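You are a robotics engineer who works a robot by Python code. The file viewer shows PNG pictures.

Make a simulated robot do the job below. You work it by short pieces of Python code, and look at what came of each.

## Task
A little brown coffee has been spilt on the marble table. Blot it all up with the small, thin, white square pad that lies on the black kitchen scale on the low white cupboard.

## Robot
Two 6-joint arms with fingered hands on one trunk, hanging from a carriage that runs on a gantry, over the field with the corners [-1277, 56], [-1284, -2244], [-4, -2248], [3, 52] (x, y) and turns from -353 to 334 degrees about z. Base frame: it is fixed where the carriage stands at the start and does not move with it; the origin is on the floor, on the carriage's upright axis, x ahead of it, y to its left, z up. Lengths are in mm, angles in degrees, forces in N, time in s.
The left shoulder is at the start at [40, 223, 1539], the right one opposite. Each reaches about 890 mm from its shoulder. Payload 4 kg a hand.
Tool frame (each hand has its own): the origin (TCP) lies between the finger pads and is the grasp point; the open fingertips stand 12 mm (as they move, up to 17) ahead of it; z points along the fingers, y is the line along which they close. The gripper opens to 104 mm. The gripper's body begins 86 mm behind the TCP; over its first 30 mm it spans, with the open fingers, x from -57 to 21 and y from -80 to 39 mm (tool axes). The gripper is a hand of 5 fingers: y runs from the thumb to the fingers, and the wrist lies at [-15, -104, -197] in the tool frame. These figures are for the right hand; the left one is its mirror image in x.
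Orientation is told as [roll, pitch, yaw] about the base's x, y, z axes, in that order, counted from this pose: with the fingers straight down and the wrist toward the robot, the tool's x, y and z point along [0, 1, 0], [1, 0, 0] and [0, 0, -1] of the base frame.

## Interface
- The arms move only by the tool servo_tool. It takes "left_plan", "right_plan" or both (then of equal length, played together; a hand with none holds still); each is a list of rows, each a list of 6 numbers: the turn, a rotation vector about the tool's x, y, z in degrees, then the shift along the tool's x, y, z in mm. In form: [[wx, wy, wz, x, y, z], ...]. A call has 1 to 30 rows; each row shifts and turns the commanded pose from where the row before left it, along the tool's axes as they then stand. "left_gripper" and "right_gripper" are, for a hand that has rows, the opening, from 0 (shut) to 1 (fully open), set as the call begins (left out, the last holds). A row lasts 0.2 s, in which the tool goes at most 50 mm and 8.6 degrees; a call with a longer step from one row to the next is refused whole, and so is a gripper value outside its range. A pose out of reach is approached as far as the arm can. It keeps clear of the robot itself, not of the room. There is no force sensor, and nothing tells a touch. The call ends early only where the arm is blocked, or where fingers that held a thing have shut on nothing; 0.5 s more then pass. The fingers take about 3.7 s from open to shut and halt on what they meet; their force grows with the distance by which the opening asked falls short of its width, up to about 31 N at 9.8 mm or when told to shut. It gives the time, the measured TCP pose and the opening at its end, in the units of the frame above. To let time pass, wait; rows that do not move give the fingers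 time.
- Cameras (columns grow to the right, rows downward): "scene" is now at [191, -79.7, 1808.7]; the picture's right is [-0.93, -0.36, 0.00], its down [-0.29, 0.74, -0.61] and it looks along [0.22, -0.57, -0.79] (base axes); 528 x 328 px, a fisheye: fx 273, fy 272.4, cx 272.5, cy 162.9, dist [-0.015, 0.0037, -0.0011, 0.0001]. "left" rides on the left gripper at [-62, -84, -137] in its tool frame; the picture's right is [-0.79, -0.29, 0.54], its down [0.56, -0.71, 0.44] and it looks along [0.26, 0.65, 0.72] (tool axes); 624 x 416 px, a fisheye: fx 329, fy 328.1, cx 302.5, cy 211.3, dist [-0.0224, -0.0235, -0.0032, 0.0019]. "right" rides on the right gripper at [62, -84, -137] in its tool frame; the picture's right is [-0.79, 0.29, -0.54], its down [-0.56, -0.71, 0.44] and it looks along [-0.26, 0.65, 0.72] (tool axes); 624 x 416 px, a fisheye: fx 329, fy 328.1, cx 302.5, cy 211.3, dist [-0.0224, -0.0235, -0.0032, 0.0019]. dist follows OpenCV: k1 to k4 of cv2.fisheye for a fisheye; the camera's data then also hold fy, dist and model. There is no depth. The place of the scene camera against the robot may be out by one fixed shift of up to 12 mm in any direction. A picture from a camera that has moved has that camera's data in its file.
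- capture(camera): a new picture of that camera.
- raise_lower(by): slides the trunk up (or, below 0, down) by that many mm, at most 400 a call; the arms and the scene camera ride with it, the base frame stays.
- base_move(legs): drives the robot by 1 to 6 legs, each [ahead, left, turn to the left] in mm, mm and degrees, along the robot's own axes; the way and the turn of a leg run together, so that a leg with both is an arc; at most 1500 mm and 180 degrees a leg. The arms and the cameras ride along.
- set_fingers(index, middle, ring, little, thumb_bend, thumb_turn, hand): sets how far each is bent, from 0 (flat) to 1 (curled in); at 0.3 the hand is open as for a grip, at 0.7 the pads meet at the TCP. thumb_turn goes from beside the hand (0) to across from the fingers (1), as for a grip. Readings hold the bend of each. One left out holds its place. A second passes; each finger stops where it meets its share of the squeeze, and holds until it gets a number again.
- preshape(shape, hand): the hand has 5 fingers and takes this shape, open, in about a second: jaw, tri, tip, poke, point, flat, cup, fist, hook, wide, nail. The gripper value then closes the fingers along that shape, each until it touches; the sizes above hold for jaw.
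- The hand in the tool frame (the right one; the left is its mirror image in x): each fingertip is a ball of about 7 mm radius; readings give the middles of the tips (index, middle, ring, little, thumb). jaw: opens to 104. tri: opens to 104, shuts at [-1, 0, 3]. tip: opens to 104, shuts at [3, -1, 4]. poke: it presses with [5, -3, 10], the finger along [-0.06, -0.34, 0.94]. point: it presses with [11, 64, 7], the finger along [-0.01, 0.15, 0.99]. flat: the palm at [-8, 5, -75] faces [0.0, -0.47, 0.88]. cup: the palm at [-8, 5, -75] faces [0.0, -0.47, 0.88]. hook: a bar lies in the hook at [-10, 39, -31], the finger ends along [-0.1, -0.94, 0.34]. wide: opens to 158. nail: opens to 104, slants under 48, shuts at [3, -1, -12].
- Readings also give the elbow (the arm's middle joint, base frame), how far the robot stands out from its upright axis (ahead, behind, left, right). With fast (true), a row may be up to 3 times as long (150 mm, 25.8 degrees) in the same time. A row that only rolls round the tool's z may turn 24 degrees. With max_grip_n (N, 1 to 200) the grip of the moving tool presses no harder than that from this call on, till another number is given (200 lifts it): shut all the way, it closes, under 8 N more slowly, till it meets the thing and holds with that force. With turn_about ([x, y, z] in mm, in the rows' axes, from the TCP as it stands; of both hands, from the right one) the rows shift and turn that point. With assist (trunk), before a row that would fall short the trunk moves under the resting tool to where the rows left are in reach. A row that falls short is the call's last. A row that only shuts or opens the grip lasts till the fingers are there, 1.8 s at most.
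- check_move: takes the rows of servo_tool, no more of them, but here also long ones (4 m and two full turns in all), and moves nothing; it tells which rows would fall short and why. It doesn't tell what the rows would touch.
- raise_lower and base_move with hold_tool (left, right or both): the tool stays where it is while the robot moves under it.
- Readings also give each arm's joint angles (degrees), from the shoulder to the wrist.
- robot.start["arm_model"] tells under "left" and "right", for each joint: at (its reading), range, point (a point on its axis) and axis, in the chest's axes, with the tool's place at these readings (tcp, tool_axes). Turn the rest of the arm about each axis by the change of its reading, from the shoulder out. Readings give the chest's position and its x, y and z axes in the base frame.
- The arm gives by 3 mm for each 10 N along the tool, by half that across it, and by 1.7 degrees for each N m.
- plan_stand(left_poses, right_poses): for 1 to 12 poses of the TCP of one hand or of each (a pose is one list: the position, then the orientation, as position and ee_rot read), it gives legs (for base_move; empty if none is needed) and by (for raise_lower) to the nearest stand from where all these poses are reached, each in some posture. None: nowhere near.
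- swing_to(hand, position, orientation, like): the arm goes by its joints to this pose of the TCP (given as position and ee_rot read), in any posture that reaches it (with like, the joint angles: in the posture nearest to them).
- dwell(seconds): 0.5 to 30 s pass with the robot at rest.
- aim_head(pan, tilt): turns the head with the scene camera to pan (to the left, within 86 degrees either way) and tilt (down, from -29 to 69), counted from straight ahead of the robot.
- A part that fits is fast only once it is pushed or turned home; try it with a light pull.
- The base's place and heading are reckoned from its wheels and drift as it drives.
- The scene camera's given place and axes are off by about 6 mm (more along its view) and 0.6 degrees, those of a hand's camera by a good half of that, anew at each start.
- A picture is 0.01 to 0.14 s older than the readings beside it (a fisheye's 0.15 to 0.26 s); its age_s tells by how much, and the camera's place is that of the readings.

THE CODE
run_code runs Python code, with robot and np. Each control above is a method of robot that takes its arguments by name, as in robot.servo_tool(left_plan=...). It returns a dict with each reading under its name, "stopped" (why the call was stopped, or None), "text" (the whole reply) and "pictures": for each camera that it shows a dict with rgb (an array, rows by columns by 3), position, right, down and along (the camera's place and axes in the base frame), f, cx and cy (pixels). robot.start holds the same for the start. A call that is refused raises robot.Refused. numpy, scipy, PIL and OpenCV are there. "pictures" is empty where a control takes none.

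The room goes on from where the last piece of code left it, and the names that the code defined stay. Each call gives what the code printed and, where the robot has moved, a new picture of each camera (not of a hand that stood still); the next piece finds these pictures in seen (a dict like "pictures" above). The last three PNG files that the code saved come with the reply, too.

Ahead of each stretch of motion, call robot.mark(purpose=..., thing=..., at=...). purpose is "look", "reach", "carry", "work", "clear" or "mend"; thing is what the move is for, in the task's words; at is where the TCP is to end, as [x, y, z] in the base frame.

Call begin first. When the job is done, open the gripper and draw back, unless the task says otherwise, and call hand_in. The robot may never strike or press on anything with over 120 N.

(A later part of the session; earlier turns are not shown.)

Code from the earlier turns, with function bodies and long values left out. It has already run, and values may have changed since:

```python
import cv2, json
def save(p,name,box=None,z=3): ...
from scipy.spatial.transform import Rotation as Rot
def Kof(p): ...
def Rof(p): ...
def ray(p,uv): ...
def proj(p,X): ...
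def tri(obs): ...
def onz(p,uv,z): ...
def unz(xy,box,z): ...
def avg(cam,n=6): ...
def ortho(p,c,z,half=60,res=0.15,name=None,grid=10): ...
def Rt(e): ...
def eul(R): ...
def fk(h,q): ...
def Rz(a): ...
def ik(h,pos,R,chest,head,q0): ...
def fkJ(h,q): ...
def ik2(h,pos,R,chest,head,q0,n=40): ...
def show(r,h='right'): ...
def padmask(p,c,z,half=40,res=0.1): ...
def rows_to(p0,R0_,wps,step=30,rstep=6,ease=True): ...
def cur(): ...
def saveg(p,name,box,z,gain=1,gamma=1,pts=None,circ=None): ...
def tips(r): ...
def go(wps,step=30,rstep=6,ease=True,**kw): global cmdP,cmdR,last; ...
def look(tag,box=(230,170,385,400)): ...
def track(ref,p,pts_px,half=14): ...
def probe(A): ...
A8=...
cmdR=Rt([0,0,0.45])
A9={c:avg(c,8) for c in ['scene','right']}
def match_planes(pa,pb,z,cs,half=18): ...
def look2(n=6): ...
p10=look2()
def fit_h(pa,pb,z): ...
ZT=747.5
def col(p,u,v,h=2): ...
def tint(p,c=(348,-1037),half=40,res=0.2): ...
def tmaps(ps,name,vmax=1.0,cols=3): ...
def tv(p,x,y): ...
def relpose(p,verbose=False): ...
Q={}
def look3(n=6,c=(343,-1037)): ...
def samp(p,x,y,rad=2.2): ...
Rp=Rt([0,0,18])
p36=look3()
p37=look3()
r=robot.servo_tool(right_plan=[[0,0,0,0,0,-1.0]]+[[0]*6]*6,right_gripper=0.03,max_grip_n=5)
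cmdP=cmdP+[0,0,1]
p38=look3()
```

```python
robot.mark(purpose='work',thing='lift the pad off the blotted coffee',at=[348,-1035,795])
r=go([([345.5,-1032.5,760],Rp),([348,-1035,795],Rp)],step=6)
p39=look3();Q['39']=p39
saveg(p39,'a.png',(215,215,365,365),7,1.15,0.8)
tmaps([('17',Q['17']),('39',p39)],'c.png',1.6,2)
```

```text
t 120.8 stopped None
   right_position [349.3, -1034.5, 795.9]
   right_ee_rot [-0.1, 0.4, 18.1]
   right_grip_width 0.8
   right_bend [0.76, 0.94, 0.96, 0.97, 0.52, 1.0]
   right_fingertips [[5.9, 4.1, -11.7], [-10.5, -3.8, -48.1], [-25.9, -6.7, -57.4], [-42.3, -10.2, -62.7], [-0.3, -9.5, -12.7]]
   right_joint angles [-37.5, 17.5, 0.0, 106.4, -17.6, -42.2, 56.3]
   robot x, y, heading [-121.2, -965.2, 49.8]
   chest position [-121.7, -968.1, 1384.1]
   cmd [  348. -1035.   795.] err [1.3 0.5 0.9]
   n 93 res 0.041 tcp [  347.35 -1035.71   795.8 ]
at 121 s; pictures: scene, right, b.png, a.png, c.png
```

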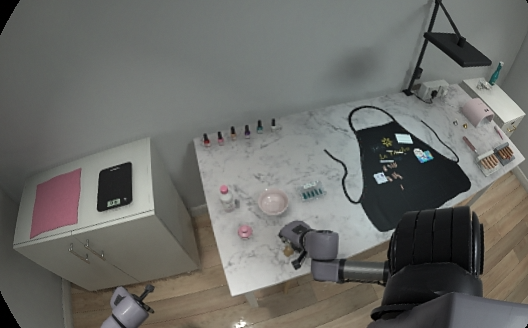

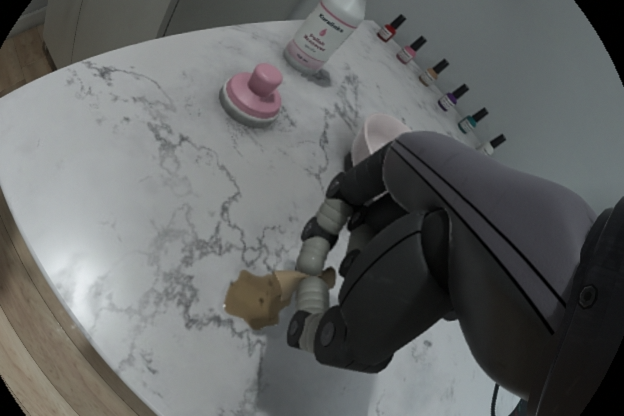

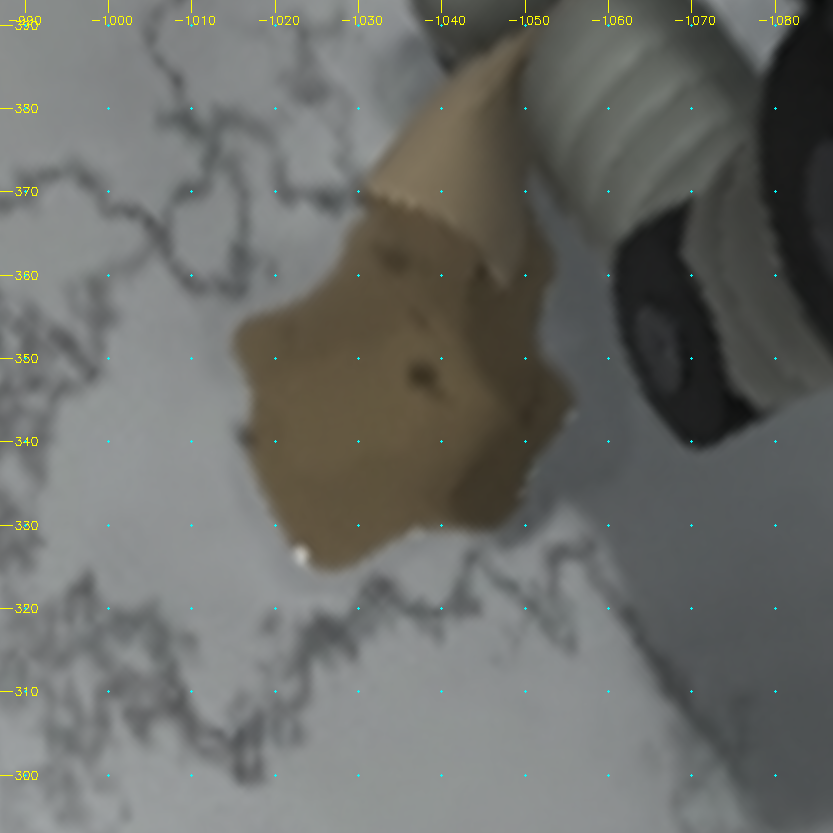

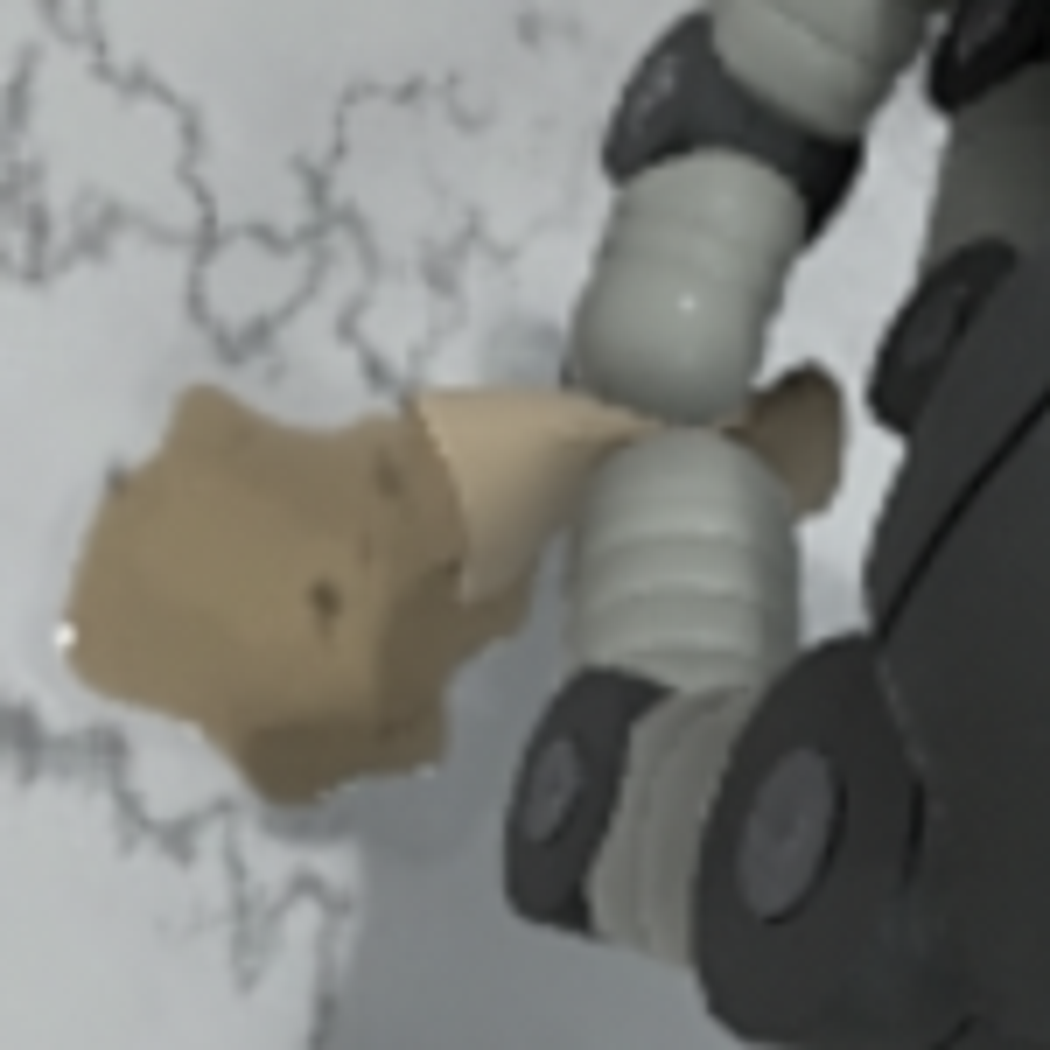

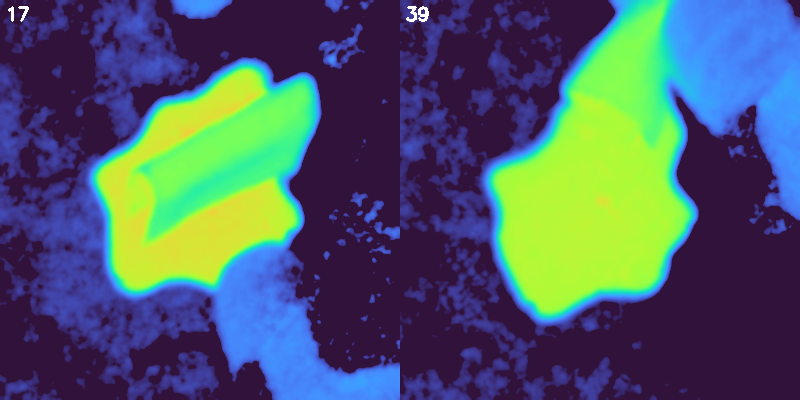

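```python
def filmstat(p,pts=[(340,-1025),(335,-1030),(347,-1022)]):
    w=samp(p,335,-1003,5)
    return [round(float(np.log((samp(p,*c)/w)[0]/(samp(p,*c)/w)[2])),3) for c in pts]
def padt(p,u=285,v=279):
    a=col(p,u,v,2)/samp(p,335,-1003,5);return round(float(np.log(a[0]/a[2])),3)
print(filmstat(p39),padt(p39))
robot.mark(purpose='work',thing='blot the remaining film with the pad',at=[352,-1038,770])
r=go([([352,-1038,770],Rp)],step=6,right_gripper=0,max_grip_n=25)
r=robot.dwell(seconds=3);last=r;show(r)
p40=look3();Q['40']=p40;print(filmstat(p40),padt(p40))
saveg(p40,'a.png',(215,215,365,365),7,1.15,0.8)
```

```text
[0.453, 0.456, 0.447] 0.351
t 122.5 stopped None
   right_position [352.7, -1038.2, 770.0]
   right_ee_rot [-0.1, 0.4, 18.1]
   right_grip_width 0.0
   right_bend [0.76, 1.0, 1.0, 1.0, 0.54, 1.0]
   right_fingertips [[4.9, 3.1, -13.2], [-9.2, -2.3, -58.6], [-27.0, -4.6, -65.2], [-43.3, -6.6, -71.1], [-0.2, -8.0, -13.6]]
   right_joint angles [-35.4, 16.6, 0.0, 100.0, -19.0, -37.9, 57.2]
   robot x, y, heading [-121.2, -965.2, 49.8]
   chest position [-121.7, -968.1, 1384.0]
   cmd [  352. -1038.   770.] err [ 0.7 -0.2  0. ]
t 125.5 stopped None
   right_position [352.7, -1038.2, 770.1]
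   right_ee_rot [-0.1, 0.4, 18.1]
   right_grip_width 0.0
   right_bend [0.76, 1.0, 1.0, 1.0, 0.54, 1.0]
   right_fingertips [[4.9, 3.1, -13.2], [-9.2, -2.3, -58.6], [-27.0, -4.6, -65.2], [-43.3, -6.6, -71.1], [-0.2, -8.0, -13.6]]
   right_joint angles [-35.4, 16.6, 0.0, 100.0, -19.0, -37.9, 57.2]
   robot x, y, heading [-121.2, -965.2, 49.8]
   chest position [-121.7, -968.1, 1384.0]
   n 92 res 0.051 tcp [  350.83 -1038.37   770.78]
[0.46, 0.463, 0.454] 0.341
at 126 s; pictures: scene, right, b.png, a.png
```

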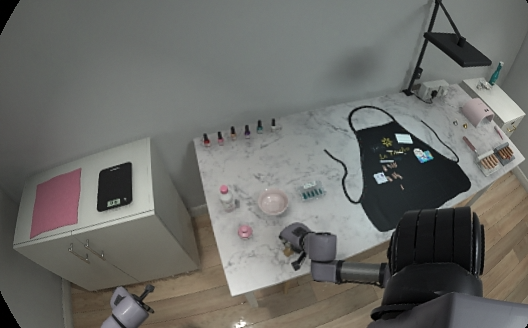

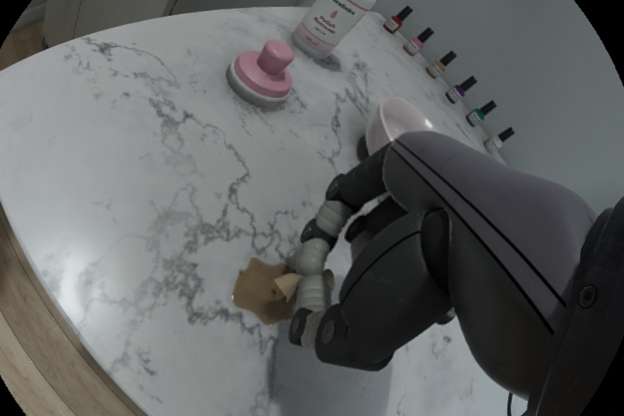

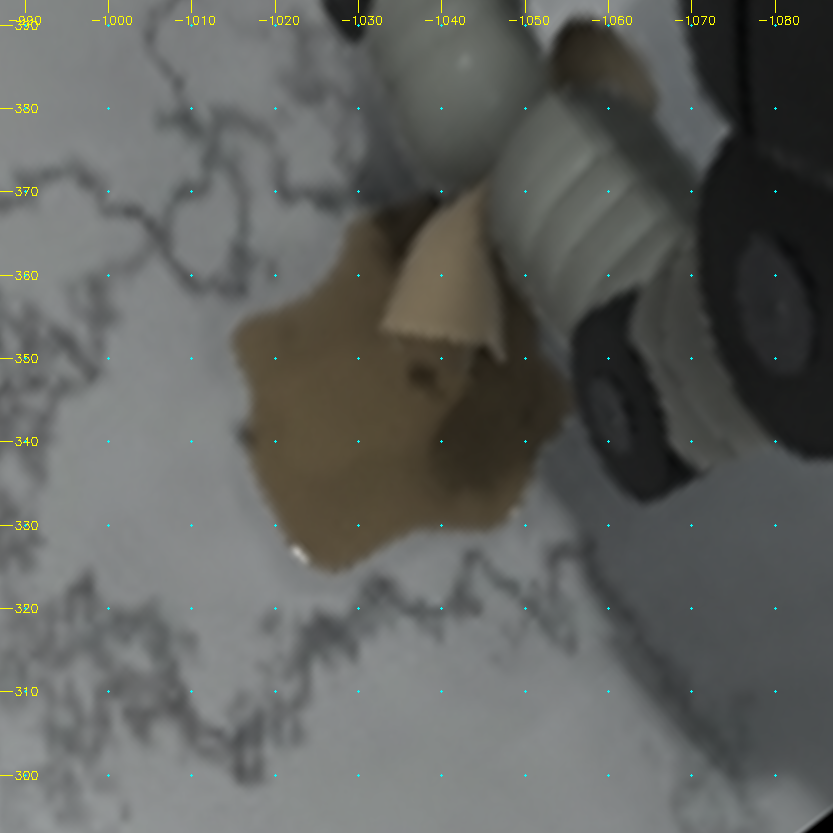

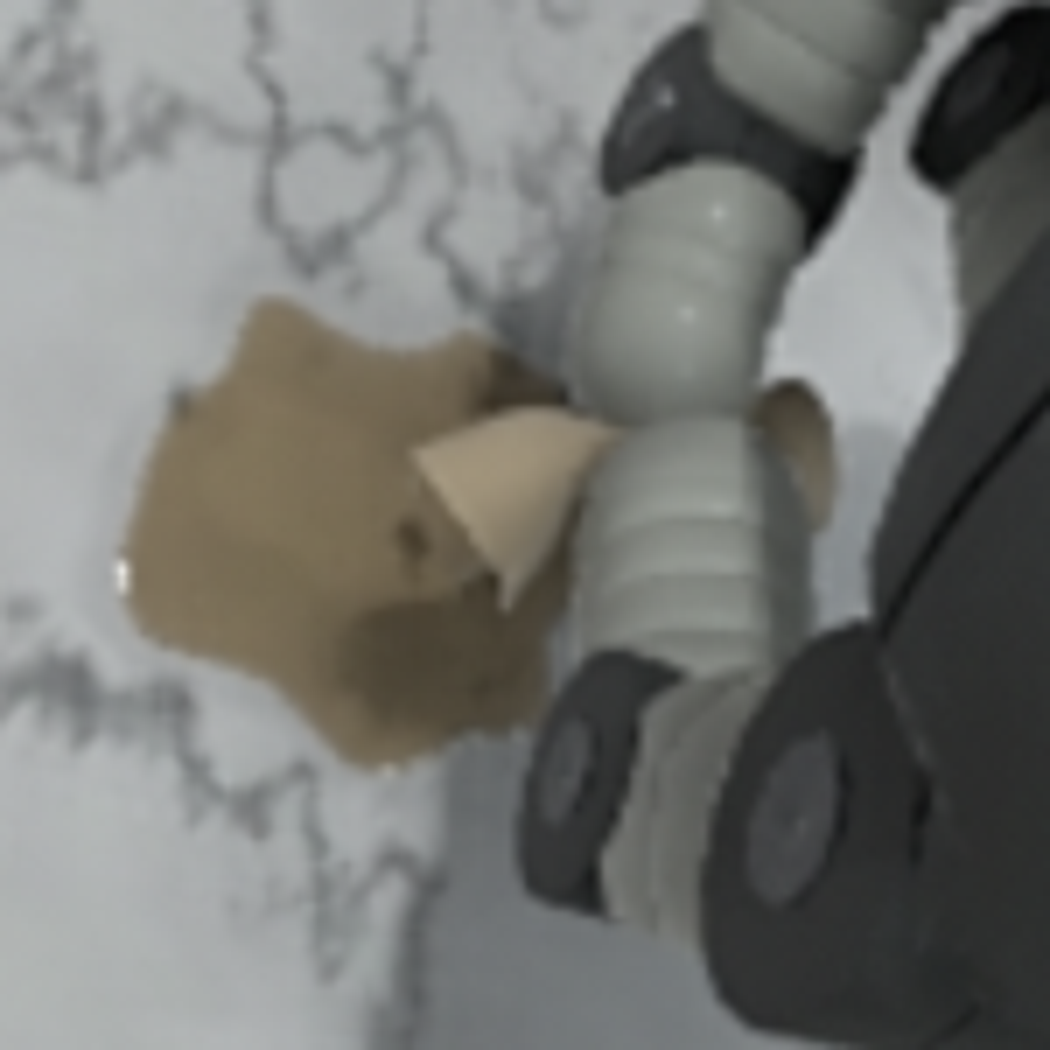

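```python
robot.mark(purpose='work',thing='wipe up the remaining film with the pad',at=[348,-1033,745])
r=go([([330,-1036,753],Rp),([328,-1036,743.5],Rp)],step=6,max_grip_n=10)
p41=relpose(avg('right',4),True)
saveg(p41,'c.png',(215,215,365,365),7,1.15,0.8)
r=go([([348,-1033,743.5],Rp)],step=1.5,ease=False)
r=robot.dwell(seconds=2);last=r
p42=look3()
saveg(p42,'a.png',(215,215,365,365),7,1.15,0.8)
```

```text
t 127.7 stopped None
   right_position [328.2, -1036.2, 746.0]
   right_ee_rot [-0.1, 0.3, 18.2]
   right_grip_width 0.0
   right_bend [0.76, 1.0, 1.0, 1.0, 0.54, 1.0]
   right_fingertips [[6.1, 2.7, -12.0], [-9.2, -2.3, -58.6], [-27.0, -4.6, -65.2], [-43.3, -6.6, -71.1], [-0.2, -8.0, -13.6]]
   right_joint angles [-35.3, 12.2, 0.0, 95.3, -25.0, -33.4, 59.2]
   robot x, y, heading [-121.2, -965.2, 49.8]
   chest position [-121.7, -968.1, 1384.1]
   cmd [  328.  -1036.    743.5] err [ 0.2 -0.2  2.5]
   n 83 res 0.052 tcp [  326.74 -1036.98   745.64]
t 131.0 stopped None
   right_position [346.3, -1032.4, 746.0]
   right_ee_rot [-0.1, 0.4, 18.2]
   right_grip_width 0.0
   right_bend [0.76, 1.0, 1.0, 1.0, 0.54, 1.0]
   right_fingertips [[6.1, 2.7, -12.0], [-9.2, -2.3, -58.6], [-27.0, -4.6, -65.2], [-43.3, -6.6, -71.1], [-1.2, -8.9, -12.3]]
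   right_joint angles [-32.9, 13.9, 0.0, 94.1, -22.0, -34.2, 57.7]
   robot x, y, heading [-121.2, -965.2, 49.8]
   chest position [-121.7, -968.1, 1384.0]
   cmd [  348.  -1033.    743.5] err [-1.7  0.6  2.5]
   n 89 res 0.065 tcp [  346.39 -1033.01   745.39]
at 133 s; pictures: scene, right, c.png, b.png, a.png
```

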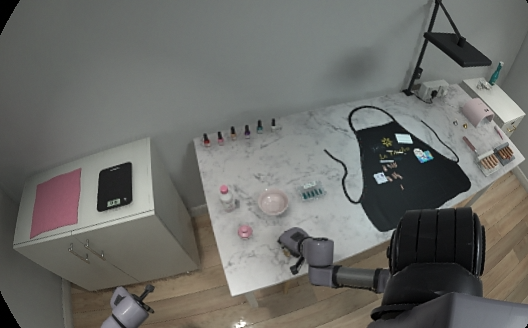

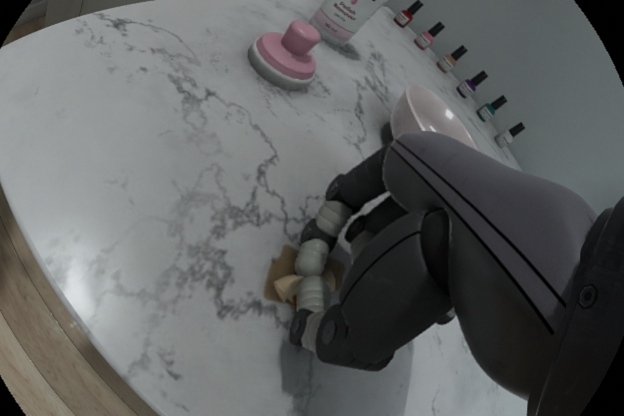

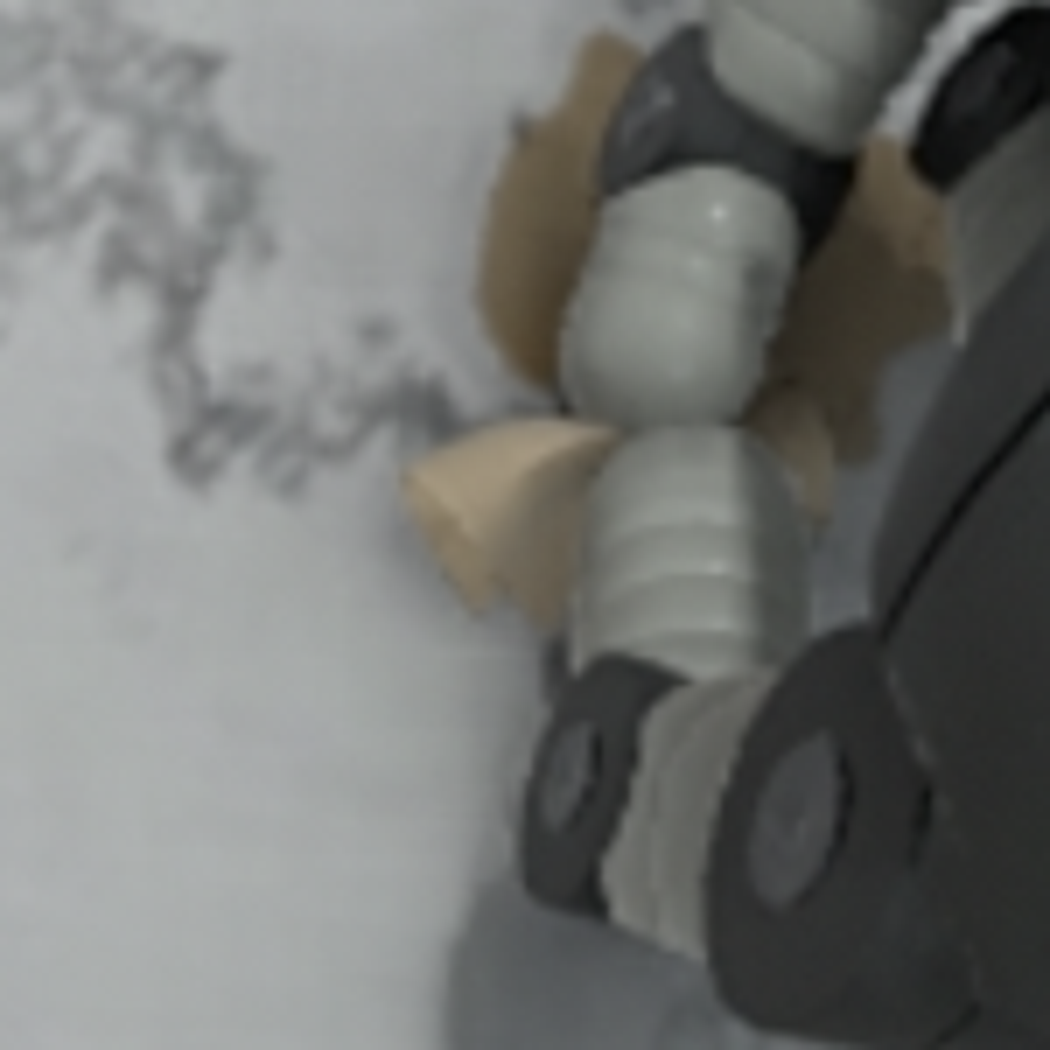

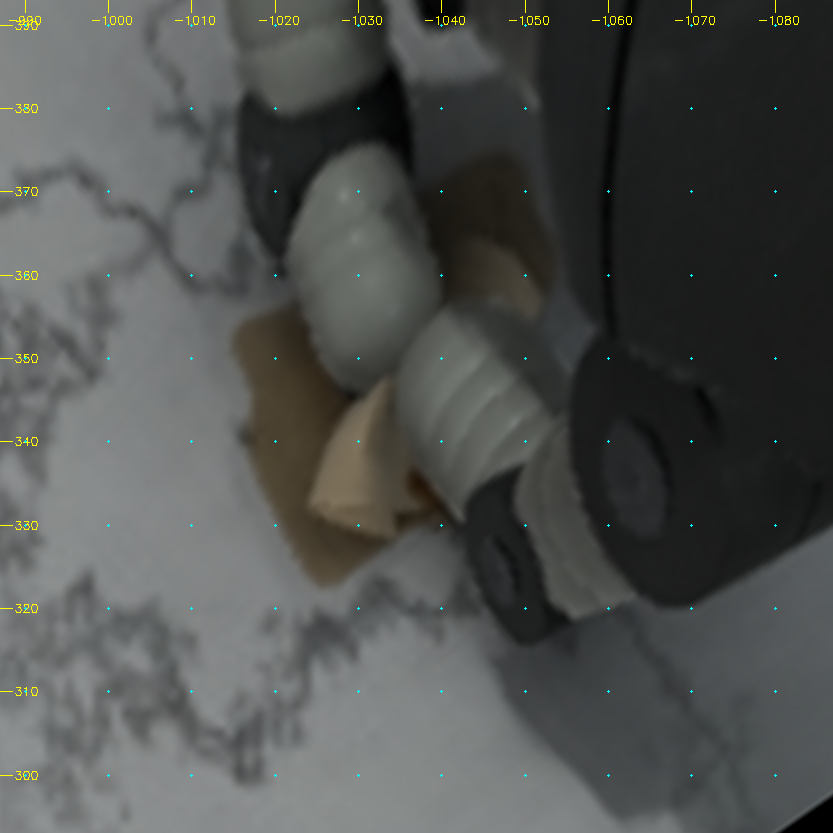

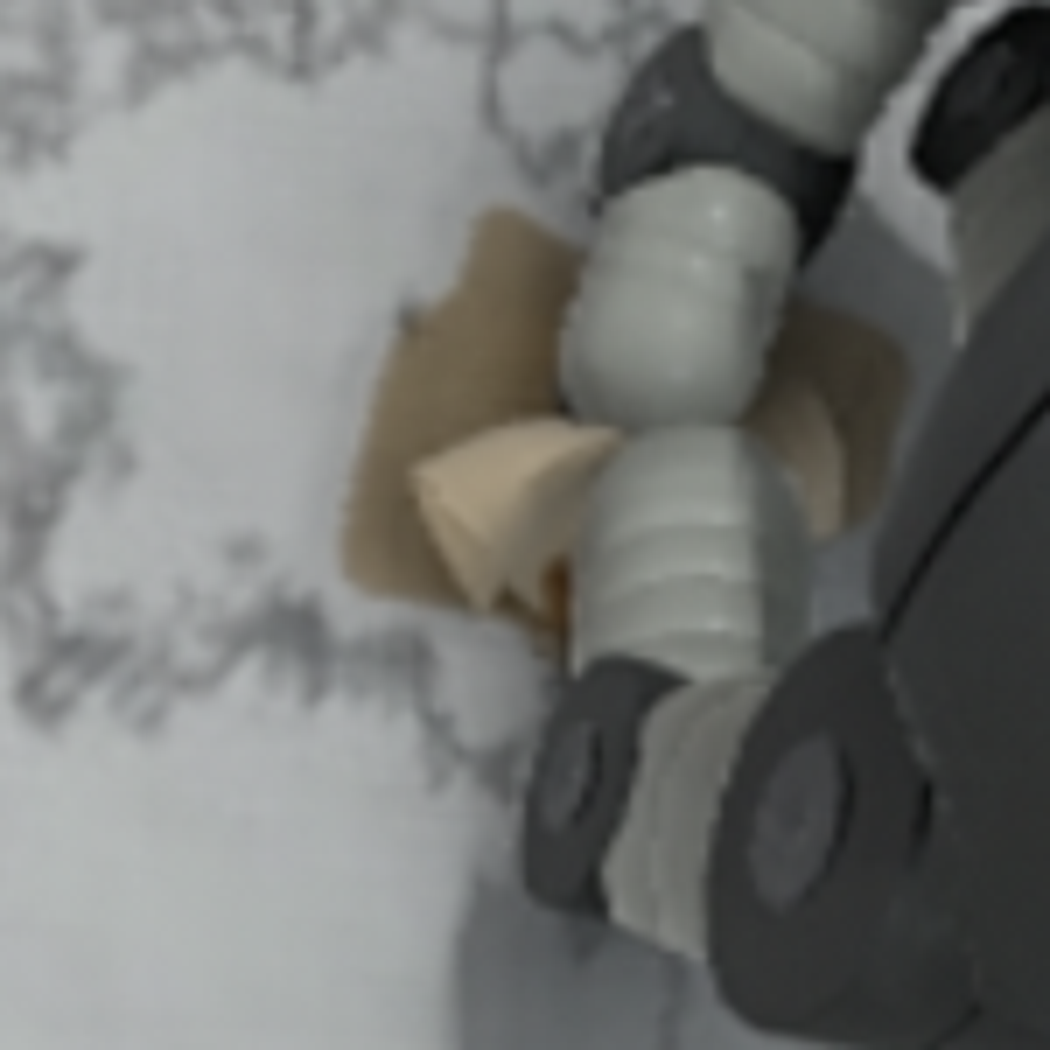

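```python
pts=[(341,-1022),(351,-1020),(327,-1026)]
p42=relpose(avg('right',12));print(filmstat(p42,pts),padt(p42,284,283))
r=robot.dwell(seconds=15);last=r
p43=look3(12);print(filmstat(p43,pts),padt(p43,284,283))
for nm in ('13','14','15','16','17','39','40'): print(nm,filmstat(Q[nm],[(350,-1020),(352,-1023),(334,-1023.5),(363,-1029)]))
```

```text
[0.475, 0.441, 0.433] 0.342
   n 89 res 0.06 tcp [  346.44 -1033.04   745.4 ]
[0.474, 0.446, 0.43] 0.343
13 [0.988, 1.194, 0.016, 0.814]
14 [0.951, 1.129, 1.013, 0.802]
15 [0.95, 1.148, 1.009, 0.795]
16 [0.583, 0.456, 0.609, 0.515]
17 [0.511, 0.471, 0.503, 0.444]
39 [0.431, 0.433, 0.447, 0.22]
40 [0.437, 0.438, 0.452, 0.23]
at 148 s; pictures: scene, b.png
```

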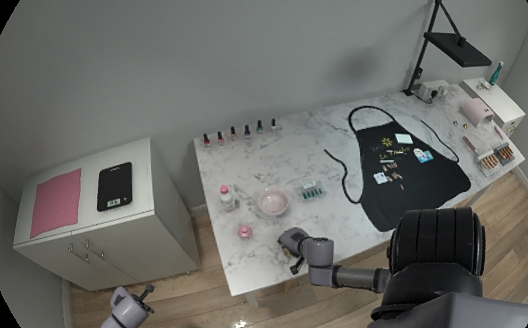

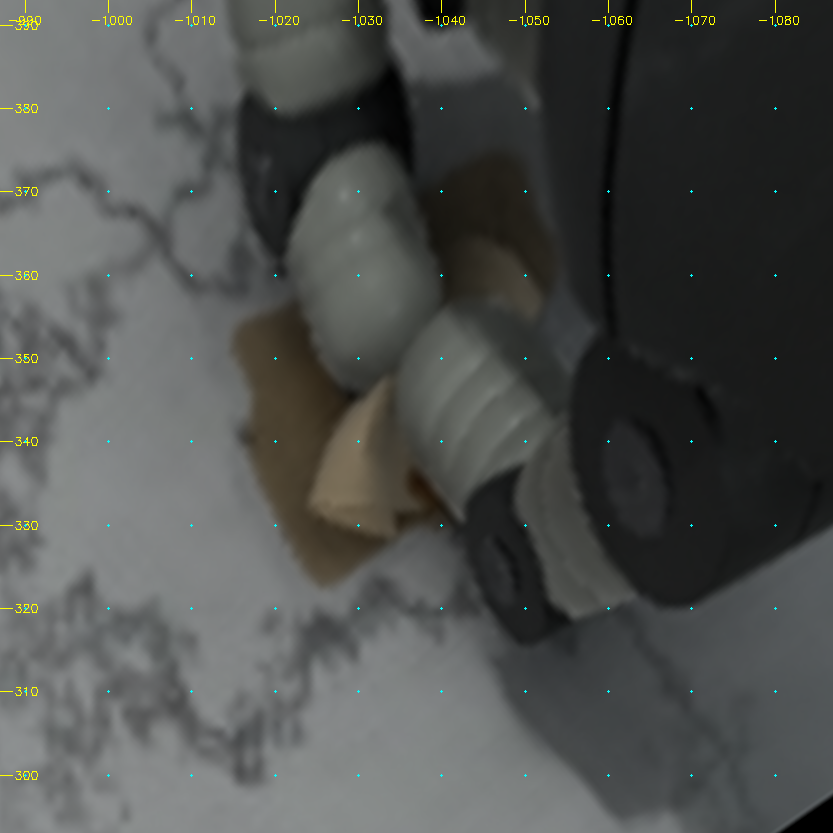

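```python
robot.mark(purpose='work',thing='rub up the remaining film with the pad',at=[350,-1036,745])
c=np.array([349,-1033.5]);wp=[]
for k in range(1,29):
    a=2*np.pi*k/10; rad=min(1,k/3,(29-k)/3)
    wp.append(([c[0]+12*rad*np.cos(a),c[1]+rad*(8*np.sin(a)-2*np.cos(a)),743.5],Rp))
def gopts(wp,**kw):
    global cmdP,cmdR,last
    rows=[]
    for p,R in wp:
        p=np.array(p,float);rows.append([float(v) for v in np.r_[Rot.from_matrix(cmdR.T@R).as_rotvec(degrees=True),cmdR.T@(p-cmdP)]]);cmdP,cmdR=p,R
    last=robot.servo_tool(right_plan=rows,**kw);show(last);return last
r=gopts(wp)
r=go([([352,-1036,770],Rp),([358,-1044,800],Rp)],step=10)
p44=look3(10);Q['44']=p44;print(filmstat(p44),padt(p44,284,283))
saveg(p44,'a.png',(195,215,365,365),6,1.15,0.8)
tmaps([('40',p40),('44',p44)],'c.png',1.6,2)
```

```text
t 153.8 stopped None
   right_position [348.7, -1036.4, 744.3]
   right_ee_rot [-0.1, 0.4, 18.2]
   right_grip_width 0.0
   right_bend [0.76, 1.0, 1.0, 1.0, 0.54, 1.0]
   right_fingertips [[6.1, 2.7, -12.0], [-9.2, -2.3, -58.6], [-27.0, -4.6, -65.2], [-43.3, -6.6, -71.1], [-1.2, -8.9, -12.3]]
   right_joint angles [-33.4, 14.6, 0.0, 93.9, -21.8, -33.7, 58.3]
   robot x, y, heading [-121.2, -965.2, 49.8]
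   chest position [-121.7, -968.2, 1384.1]
t 155.9 stopped None
   right_position [356.3, -1044.9, 800.3]
   right_ee_rot [-0.1, 0.4, 18.1]
   right_grip_width 0.0
   right_bend [0.76, 1.0, 1.0, 1.0, 0.54, 1.0]
   right_fingertips [[6.1, 2.7, -12.0], [-9.2, -2.3, -58.6], [-27.0, -4.6, -65.2], [-43.3, -6.6, -71.1], [-1.2, -8.9, -12.3]]
   right_joint angles [-38.4, 20.6, 0.0, 106.4, -16.2, -41.8, 58.3]
   robot x, y, heading [-121.2, -965.2, 49.8]
   chest position [-121.7, -968.1, 1384.0]
   cmd [  358. -1044.   800.] err [-1.7 -0.9  0.3]
   n 100 res 0.045 tcp [  356.4  -1046.04   800.57]
[0.393, 0.401, 0.388] 0.351
at 156 s; pictures: scene, right, b.png, a.png, c.png
```

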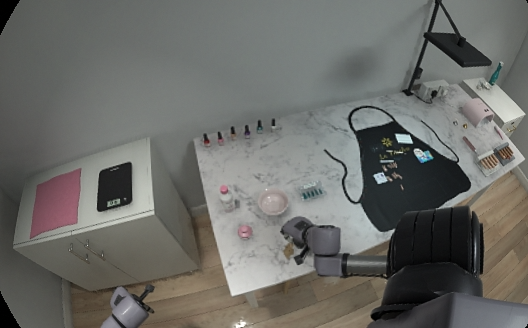

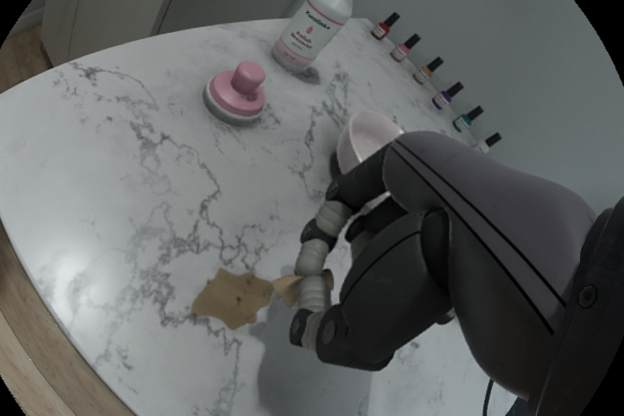

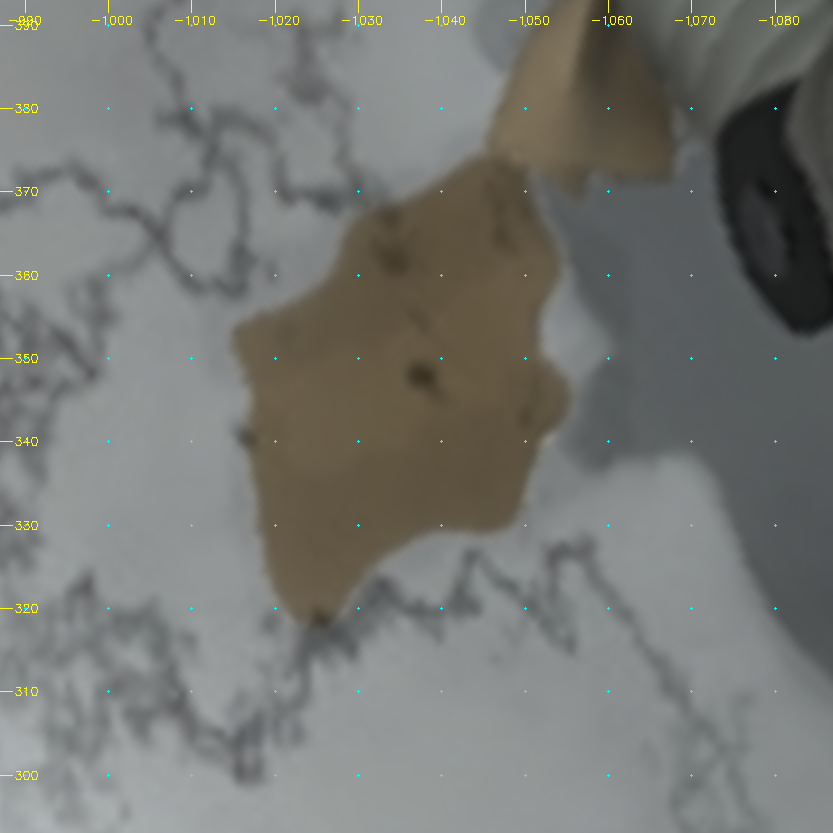

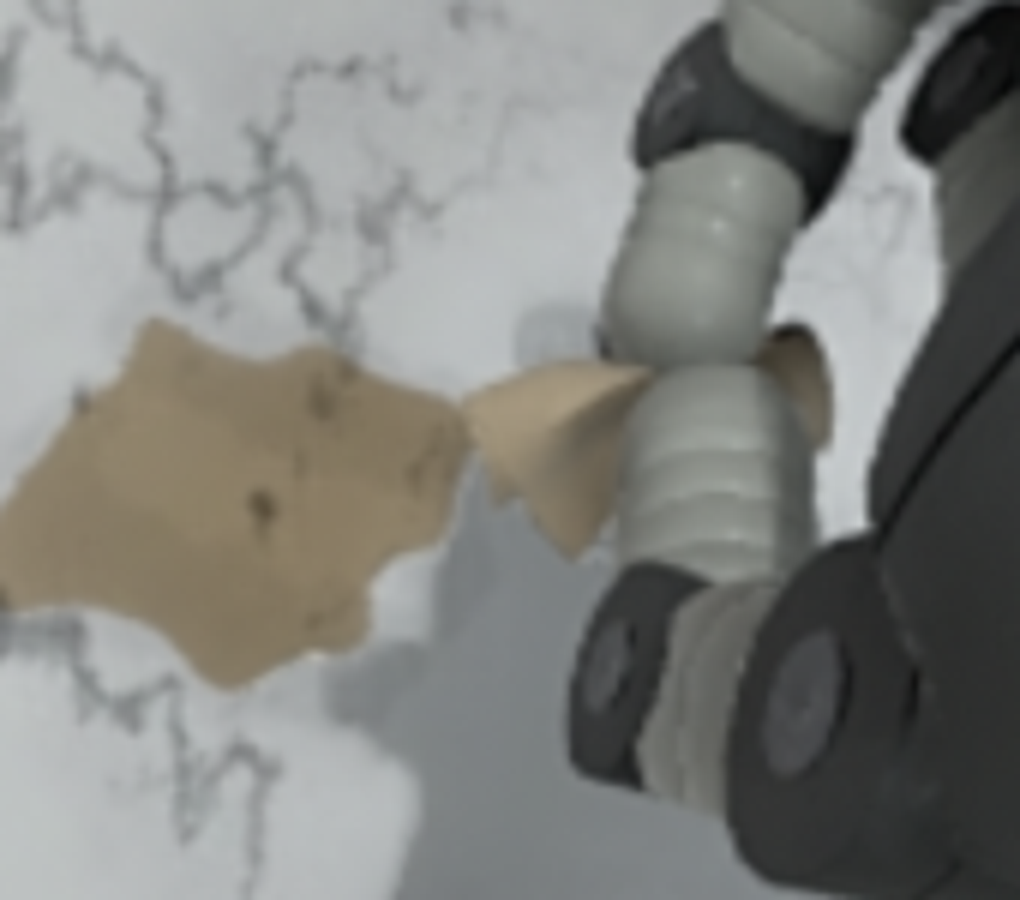

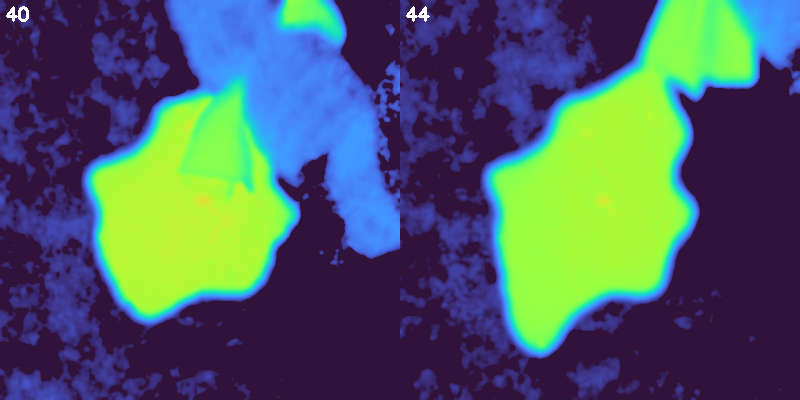

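```python
from scipy import ndimage as ndi
Q['9']=relpose(A9['right']);Q['10']=relpose(p10);Q['8']=relpose(A8['right'])
def orthof(p,c=(348,-1037),half=40,res=0.2):
    _,X,Y=ortho(p,c,ZT,half,res,None,0)
    uv=proj(p,np.stack([X,Y,np.full_like(X,ZT)],-1)).astype(np.float32)
    return cv2.remap(p['rgb'].astype(np.float32),uv[...,0],uv[...,1],cv2.INTER_CUBIC),X,Y
def prof(p,sel):
    im,X,Y=orthof(p);w=samp(p,345,-1008,4);a=np.clip(im/w,.01,None)
    t=np.log(a[...,0]/a[...,2]);m=(ndi.gaussian_filter(t,2)>0.2)&(a[...,2]<0.72);m=ndi.binary_fill_holes(m)
    d=(ndi.distance_transform_edt(m)-ndi.distance_transform_edt(~m))*.2
    s=sel(X,Y);out=[]
    for dd in [-2,-1,0.3,1,1.5,2,3,4,5,6,8,10,13]:
        k=s&(abs(d-dd)<.3)
        out.append([dd,*(np.median(a[k],0) if k.sum()>3 else [np.nan]*3),np.median(t[k]) if k.sum()>3 else np.nan])
    return np.array(out),m.sum()*.04
np.set_printoptions(precision=3)
for nm,sel in [('8',lambda X,Y:(Y>-1036)&(X<358)),('9',lambda X,Y:(Y>-1036)&(X<358)),('16',lambda X,Y:(Y>-1038)&(X<338+(-1025-Y)*.4)),('17',lambda X,Y:(Y>-1038)&(X<338+(-1025-Y)*.4)),('39',lambda X,Y:(Y>-1036)&(X<358)),('40',lambda X,Y:(Y>-1036)&(X<350)),('44',lambda X,Y:(Y>-1036)&(X<358))]:
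    o,ar=prof(Q[nm],sel);print(nm,'area',round(ar));print(o.T)
```

```text
8 area 1438
[[-2.    -1.     0.3    1.     1.5    2.     3.     4.     5.     6.     8.    10.    13.   ]
 [ 0.935  0.922  0.744  0.633  0.583  0.557  0.534  0.523  0.515  0.506  0.496  0.494  0.491]
 [ 0.933  0.901  0.673  0.529  0.456  0.412  0.368  0.348  0.331  0.323  0.313  0.311  0.303]
 [ 0.924  0.873  0.577  0.395  0.299  0.236  0.177  0.153  0.138  0.132  0.126  0.122  0.118]
 [ 0.01   0.058  0.251  0.473  0.669  0.857  1.108  1.232  1.312  1.34   1.377  1.403  1.426]]
9 area 1390
[[-2.    -1.     0.3    1.     1.5    2.     3.     4.     5.     6.     8.    10.    13.   ]
 [ 0.974  0.957  0.755  0.646  0.6    0.577  0.55   0.534  0.522  0.519  0.511  0.514  0.515]
 [ 0.975  0.939  0.683  0.528  0.462  0.42   0.374  0.347  0.334  0.328  0.32   0.322  0.319]
 [ 0.974  0.91   0.586  0.38   0.283  0.228  0.174  0.147  0.136  0.133  0.132  0.129  0.128]
 [ 0.     0.038  0.255  0.521  0.747  0.929  1.147  1.278  1.339  1.359  1.373  1.387  1.388]]
16 area 874
[[-2.    -1.     0.3    1.     1.5    2.     3.     4.     5.     6.     8.    10.    13.   ]
 [ 0.866  0.845  0.658  0.577  0.553  0.536  0.512  0.508  0.505  0.502    nan    nan    nan]
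 [ 0.863  0.828  0.595  0.49   0.46   0.436  0.409  0.402  0.401  0.396    nan    nan    nan]
 [ 0.865  0.809  0.504  0.364  0.319  0.292  0.268  0.263  0.259  0.257    nan    nan    nan]
 [ 0.001  0.034  0.261  0.462  0.553  0.604  0.644  0.657  0.662  0.669    nan    nan    nan]]
17 area 1283
[[-2.    -1.     0.3    1.     1.5    2.     3.     4.     5.     6.     8.    10.    13.   ]
 [ 0.868  0.846  0.662  0.593  0.576  0.566  0.559  0.561  0.55   0.534  0.511  0.523    nan]
 [ 0.867  0.83   0.601  0.512  0.492  0.476  0.468  0.47   0.458  0.442  0.423  0.427    nan]
 [ 0.868  0.808  0.51   0.387  0.359  0.339  0.33   0.331  0.318  0.311  0.293  0.298    nan]
 [ 0.002  0.04   0.255  0.424  0.481  0.508  0.525  0.529  0.542  0.548  0.556  0.564    nan]]
39 area 1492
[[-2.    -1.     0.3    1.     1.5    2.     3.     4.     5.     6.     8.    10.    13.   ]
 [ 0.943  0.907  0.72   0.672  0.67   0.67   0.662  0.661  0.655  0.651  0.656  0.674  0.692]
 [ 0.94   0.886  0.654  0.59   0.579  0.578  0.57   0.568  0.565  0.561  0.563  0.577  0.595]
 [ 0.939  0.856  0.556  0.467  0.444  0.438  0.43   0.426  0.421  0.417  0.421  0.43   0.438]
 [ 0.003  0.055  0.252  0.364  0.408  0.425  0.433  0.439  0.442  0.444  0.449  0.449  0.456]]
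40 area 1244
[[-2.    -1.     0.3    1.     1.5    2.     3.     4.     5.     6.     8.    10.    13.   ]
 [ 0.94   0.922  0.719  0.673  0.667  0.666  0.66   0.656  0.649  0.644  0.647  0.643  0.632]
 [ 0.938  0.904  0.651  0.585  0.573  0.571  0.566  0.561  0.555  0.55   0.551  0.55   0.542]
 [ 0.942  0.884  0.553  0.457  0.435  0.429  0.423  0.421  0.416  0.412  0.41   0.407  0.396]
 [-0.002  0.041  0.256  0.383  0.422  0.437  0.444  0.446  0.45   0.45   0.457  0.459  0.465]]
44 area 1709
[[-2.    -1.     0.3    1.     1.5    2.     3.     4.     5.     6.     8.    10.    13.   ]
 [ 0.92   0.882  0.725  0.698  0.697  0.697  0.69   0.682  0.674  0.67   0.669  0.681  0.702]
 [ 0.916  0.858  0.66   0.619  0.613  0.611  0.602  0.595  0.586  0.581  0.581  0.587  0.61 ]
 [ 0.915  0.825  0.565  0.503  0.487  0.48   0.473  0.466  0.46   0.455  0.453  0.453  0.464]
 [ 0.005  0.061  0.245  0.33   0.357  0.37   0.377  0.384  0.387  0.391  0.396  0.403  0.414]]
at 156 s; pictures: none, as the robot has not moved
```

```python
r=go([([352,-1038,770],Rp)],step=10)
p45=look3(12);Q['45']=p45;print(filmstat(p40),filmstat(p45),padt(p45,284,283))
print(prof(p45,lambda X,Y:(Y>-1036)&(X<350))[0].T)
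tmaps([('40',p40),('45',p45)],'c.png',0.8,2)
```

```text
t 157.5 stopped None
   right_position [352.3, -1038.3, 771.9]
   right_ee_rot [-0.1, 0.4, 18.1]
   right_grip_width 0.0
   right_bend [0.76, 1.0, 1.0, 1.0, 0.54, 1.0]
   right_fingertips [[6.1, 2.7, -12.0], [-9.2, -2.3, -58.6], [-27.0, -4.6, -65.2], [-43.3, -6.6, -71.1], [-1.2, -8.9, -12.3]]
   right_joint angles [-35.5, 16.7, 0.0, 100.3, -18.9, -38.0, 57.2]
   robot x, y, heading [-121.2, -965.2, 49.8]
   chest position [-121.8, -968.2, 1384.0]
   cmd [  352. -1038.   770.] err [ 0.3 -0.3  1.9]
   n 92 res 0.048 tcp [  350.796 -1038.239   772.183]
[0.46, 0.463, 0.454] [0.403, 0.407, 0.401] 0.35
[[-2.    -1.     0.3    1.     1.5    2.     3.     4.     5.     6.     8.    10.    13.   ]
 [ 0.925  0.901  0.72   0.696  0.697  0.696  0.687  0.683  0.679  0.67   0.667  0.669  0.658]
 [ 0.926  0.881  0.654  0.616  0.613  0.609  0.6    0.594  0.59   0.582  0.579  0.578  0.568]
 [ 0.924  0.849  0.557  0.493  0.481  0.476  0.466  0.462  0.461  0.455  0.449  0.444  0.428]
 [-0.001  0.049  0.252  0.344  0.368  0.379  0.386  0.388  0.39   0.394  0.402  0.405  0.427]]
at 158 s; pictures: scene, right, b.png, c.png
```

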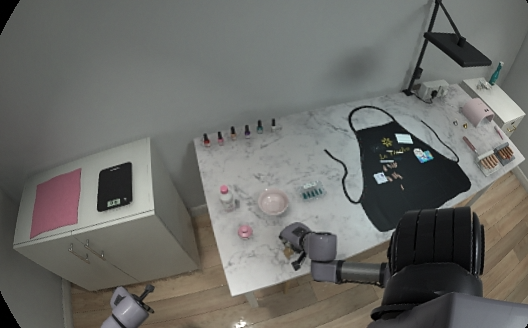

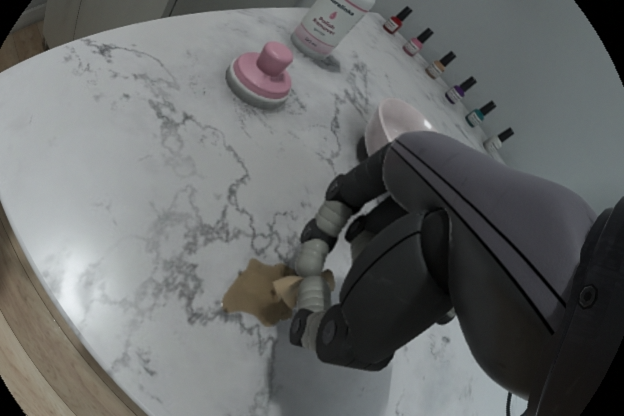

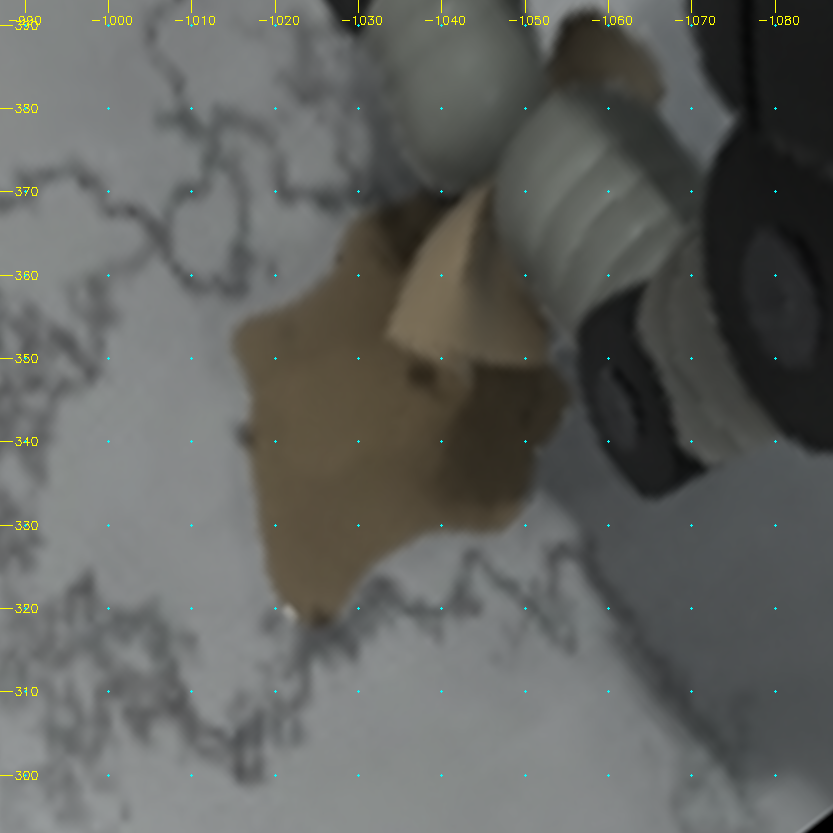

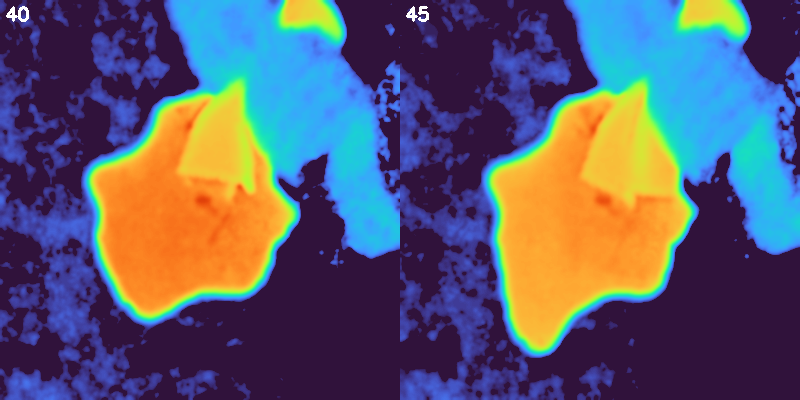

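```python
robot.mark(purpose='work',thing='rub up the remaining film with the pad',at=[340,-1031,745])
def rub(A,B,rad,nc,per,z,R):
    wp=[];n=nc*per
    for k in range(1,n+1):
        a=2*np.pi*k/per;c=np.array(A)+(np.array(B)-np.array(A))*k/n;rr_=rad*min(1,k/3,(n+1-k)/3)
        wp.append(([c[0]+rr_*np.cos(a),c[1]+rr_*np.sin(a),z],R))
    return wp
r=go([([359,-1037,743.3],Rp)],step=8)
wp=rub((359,-1037),(339,-1031),10,6,15,743.3,Rp)
for i in range(0,len(wp),30):
    r=gopts(wp[i:i+30])
    if r['stopped']: break
r=go([([344,-1033,755],Rp),([352,-1038,770],Rp)],step=8)
p46=look3(10);Q['46']=p46;print(filmstat(p45),filmstat(p46),padt(p46,284,283))
saveg(p46,'a.png',(195,215,365,365),6,1.15,0.8)
tmaps([('45',p45),('46',p46)],'c.png',0.8,2)
```

```text
t 159.1 stopped None
   right_position [360.0, -1036.6, 746.0]
   right_ee_rot [0.0, 0.3, 18.1]
   right_grip_width 0.0
   right_bend [0.76, 1.0, 1.0, 1.0, 0.54, 1.0]
   right_fingertips [[6.1, 2.7, -12.0], [-9.2, -2.3, -58.6], [-27.0, -4.6, -65.2], [-43.3, -6.6, -71.1], [-1.2, -8.9, -12.3]]
   right_joint angles [-32.3, 15.7, 0.0, 93.2, -20.3, -33.9, 57.9]
   robot x, y, heading [-121.2, -965.2, 49.8]
   chest position [-121.6, -968.1, 1384.1]
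   cmd [  359.  -1037.    743.3] err [1.  0.4 2.7]
t 165.3 stopped None
   right_position [363.3, -1035.2, 744.8]
   right_ee_rot [-0.1, 0.4, 18.2]
   right_grip_width 0.0
   right_bend [0.76, 1.0, 1.0, 1.0, 0.54, 1.0]
   right_fingertips [[6.1, 2.7, -12.0], [-9.2, -2.3, -58.6], [-27.0, -4.6, -65.2], [-43.3, -6.6, -71.1], [-1.2, -8.9, -12.3]]
   right_joint angles [-31.6, 16.0, 0.0, 92.7, -19.6, -34.1, 57.3]
   robot x, y, heading [-121.2, -965.2, 49.8]
   chest position [-121.5, -968.1, 1384.1]
t 171.7 stopped None
   right_position [356.7, -1034.2, 745.1]
   right_ee_rot [-0.1, 0.4, 18.1]
   right_grip_width 0.0
   right_bend [0.76, 1.0, 1.0, 1.0, 0.54, 1.0]
   right_fingertips [[6.1, 2.7, -12.0], [-9.2, -2.3, -58.6], [-27.0, -4.6, -65.2], [-43.3, -6.6, -71.1], [-1.2, -8.9, -12.3]]
   right_joint angles [-32.2, 15.0, 0.0, 93.3, -20.8, -34.1, 57.6]
   robot x, y, heading [-121.2, -965.2, 49.8]
   chest position [-121.6, -968.2, 1384.0]
t 178.1 stopped None
   right_position [342.6, -1032.9, 746.0]
   right_ee_rot [-0.1, 0.4, 18.1]
   right_grip_width 0.0
   right_bend [0.76, 1.0, 1.0, 1.0, 0.54, 1.0]
   right_fingertips [[6.1, 2.7, -12.0], [-9.2, -2.3, -58.6], [-27.0, -4.6, -65.2], [-43.3, -6.6, -71.1], [-1.2, -8.9, -12.3]]
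   right_joint angles [-33.5, 13.2, 0.0, 94.5, -23.0, -34.1, 58.0]
   robot x, y, heading [-121.2, -965.2, 49.8]
   chest position [-121.7, -968.2, 1384.0]
t 179.8 stopped None
   right_position [351.0, -1038.9, 770.7]
   right_ee_rot [-0.1, 0.4, 18.1]
   right_grip_width 0.0
   right_bend [0.76, 1.0, 1.0, 1.0, 0.54, 1.0]
   right_fingertips [[6.1, 2.7, -12.0], [-9.2, -2.3, -58.6], [-27.0, -4.6, -65.2], [-43.3, -6.6, -71.1], [-1.2, -8.9, -12.3]]
   right_joint angles [-35.7, 16.8, 0.0, 100.3, -19.0, -37.9, 57.4]
   robot x, y, heading [-121.2, -965.2, 49.8]
   chest position [-121.7, -968.1, 1384.0]
   cmd [  352. -1038.   770.] err [-1.  -0.9  0.7]
   n 90 res 0.053 tcp [  350.136 -1039.01    772.147]
[0.403, 0.407, 0.401] [0.387, 0.413, 0.366] 0.34
at 180 s; pictures: scene, b.png, a.png, c.png
```

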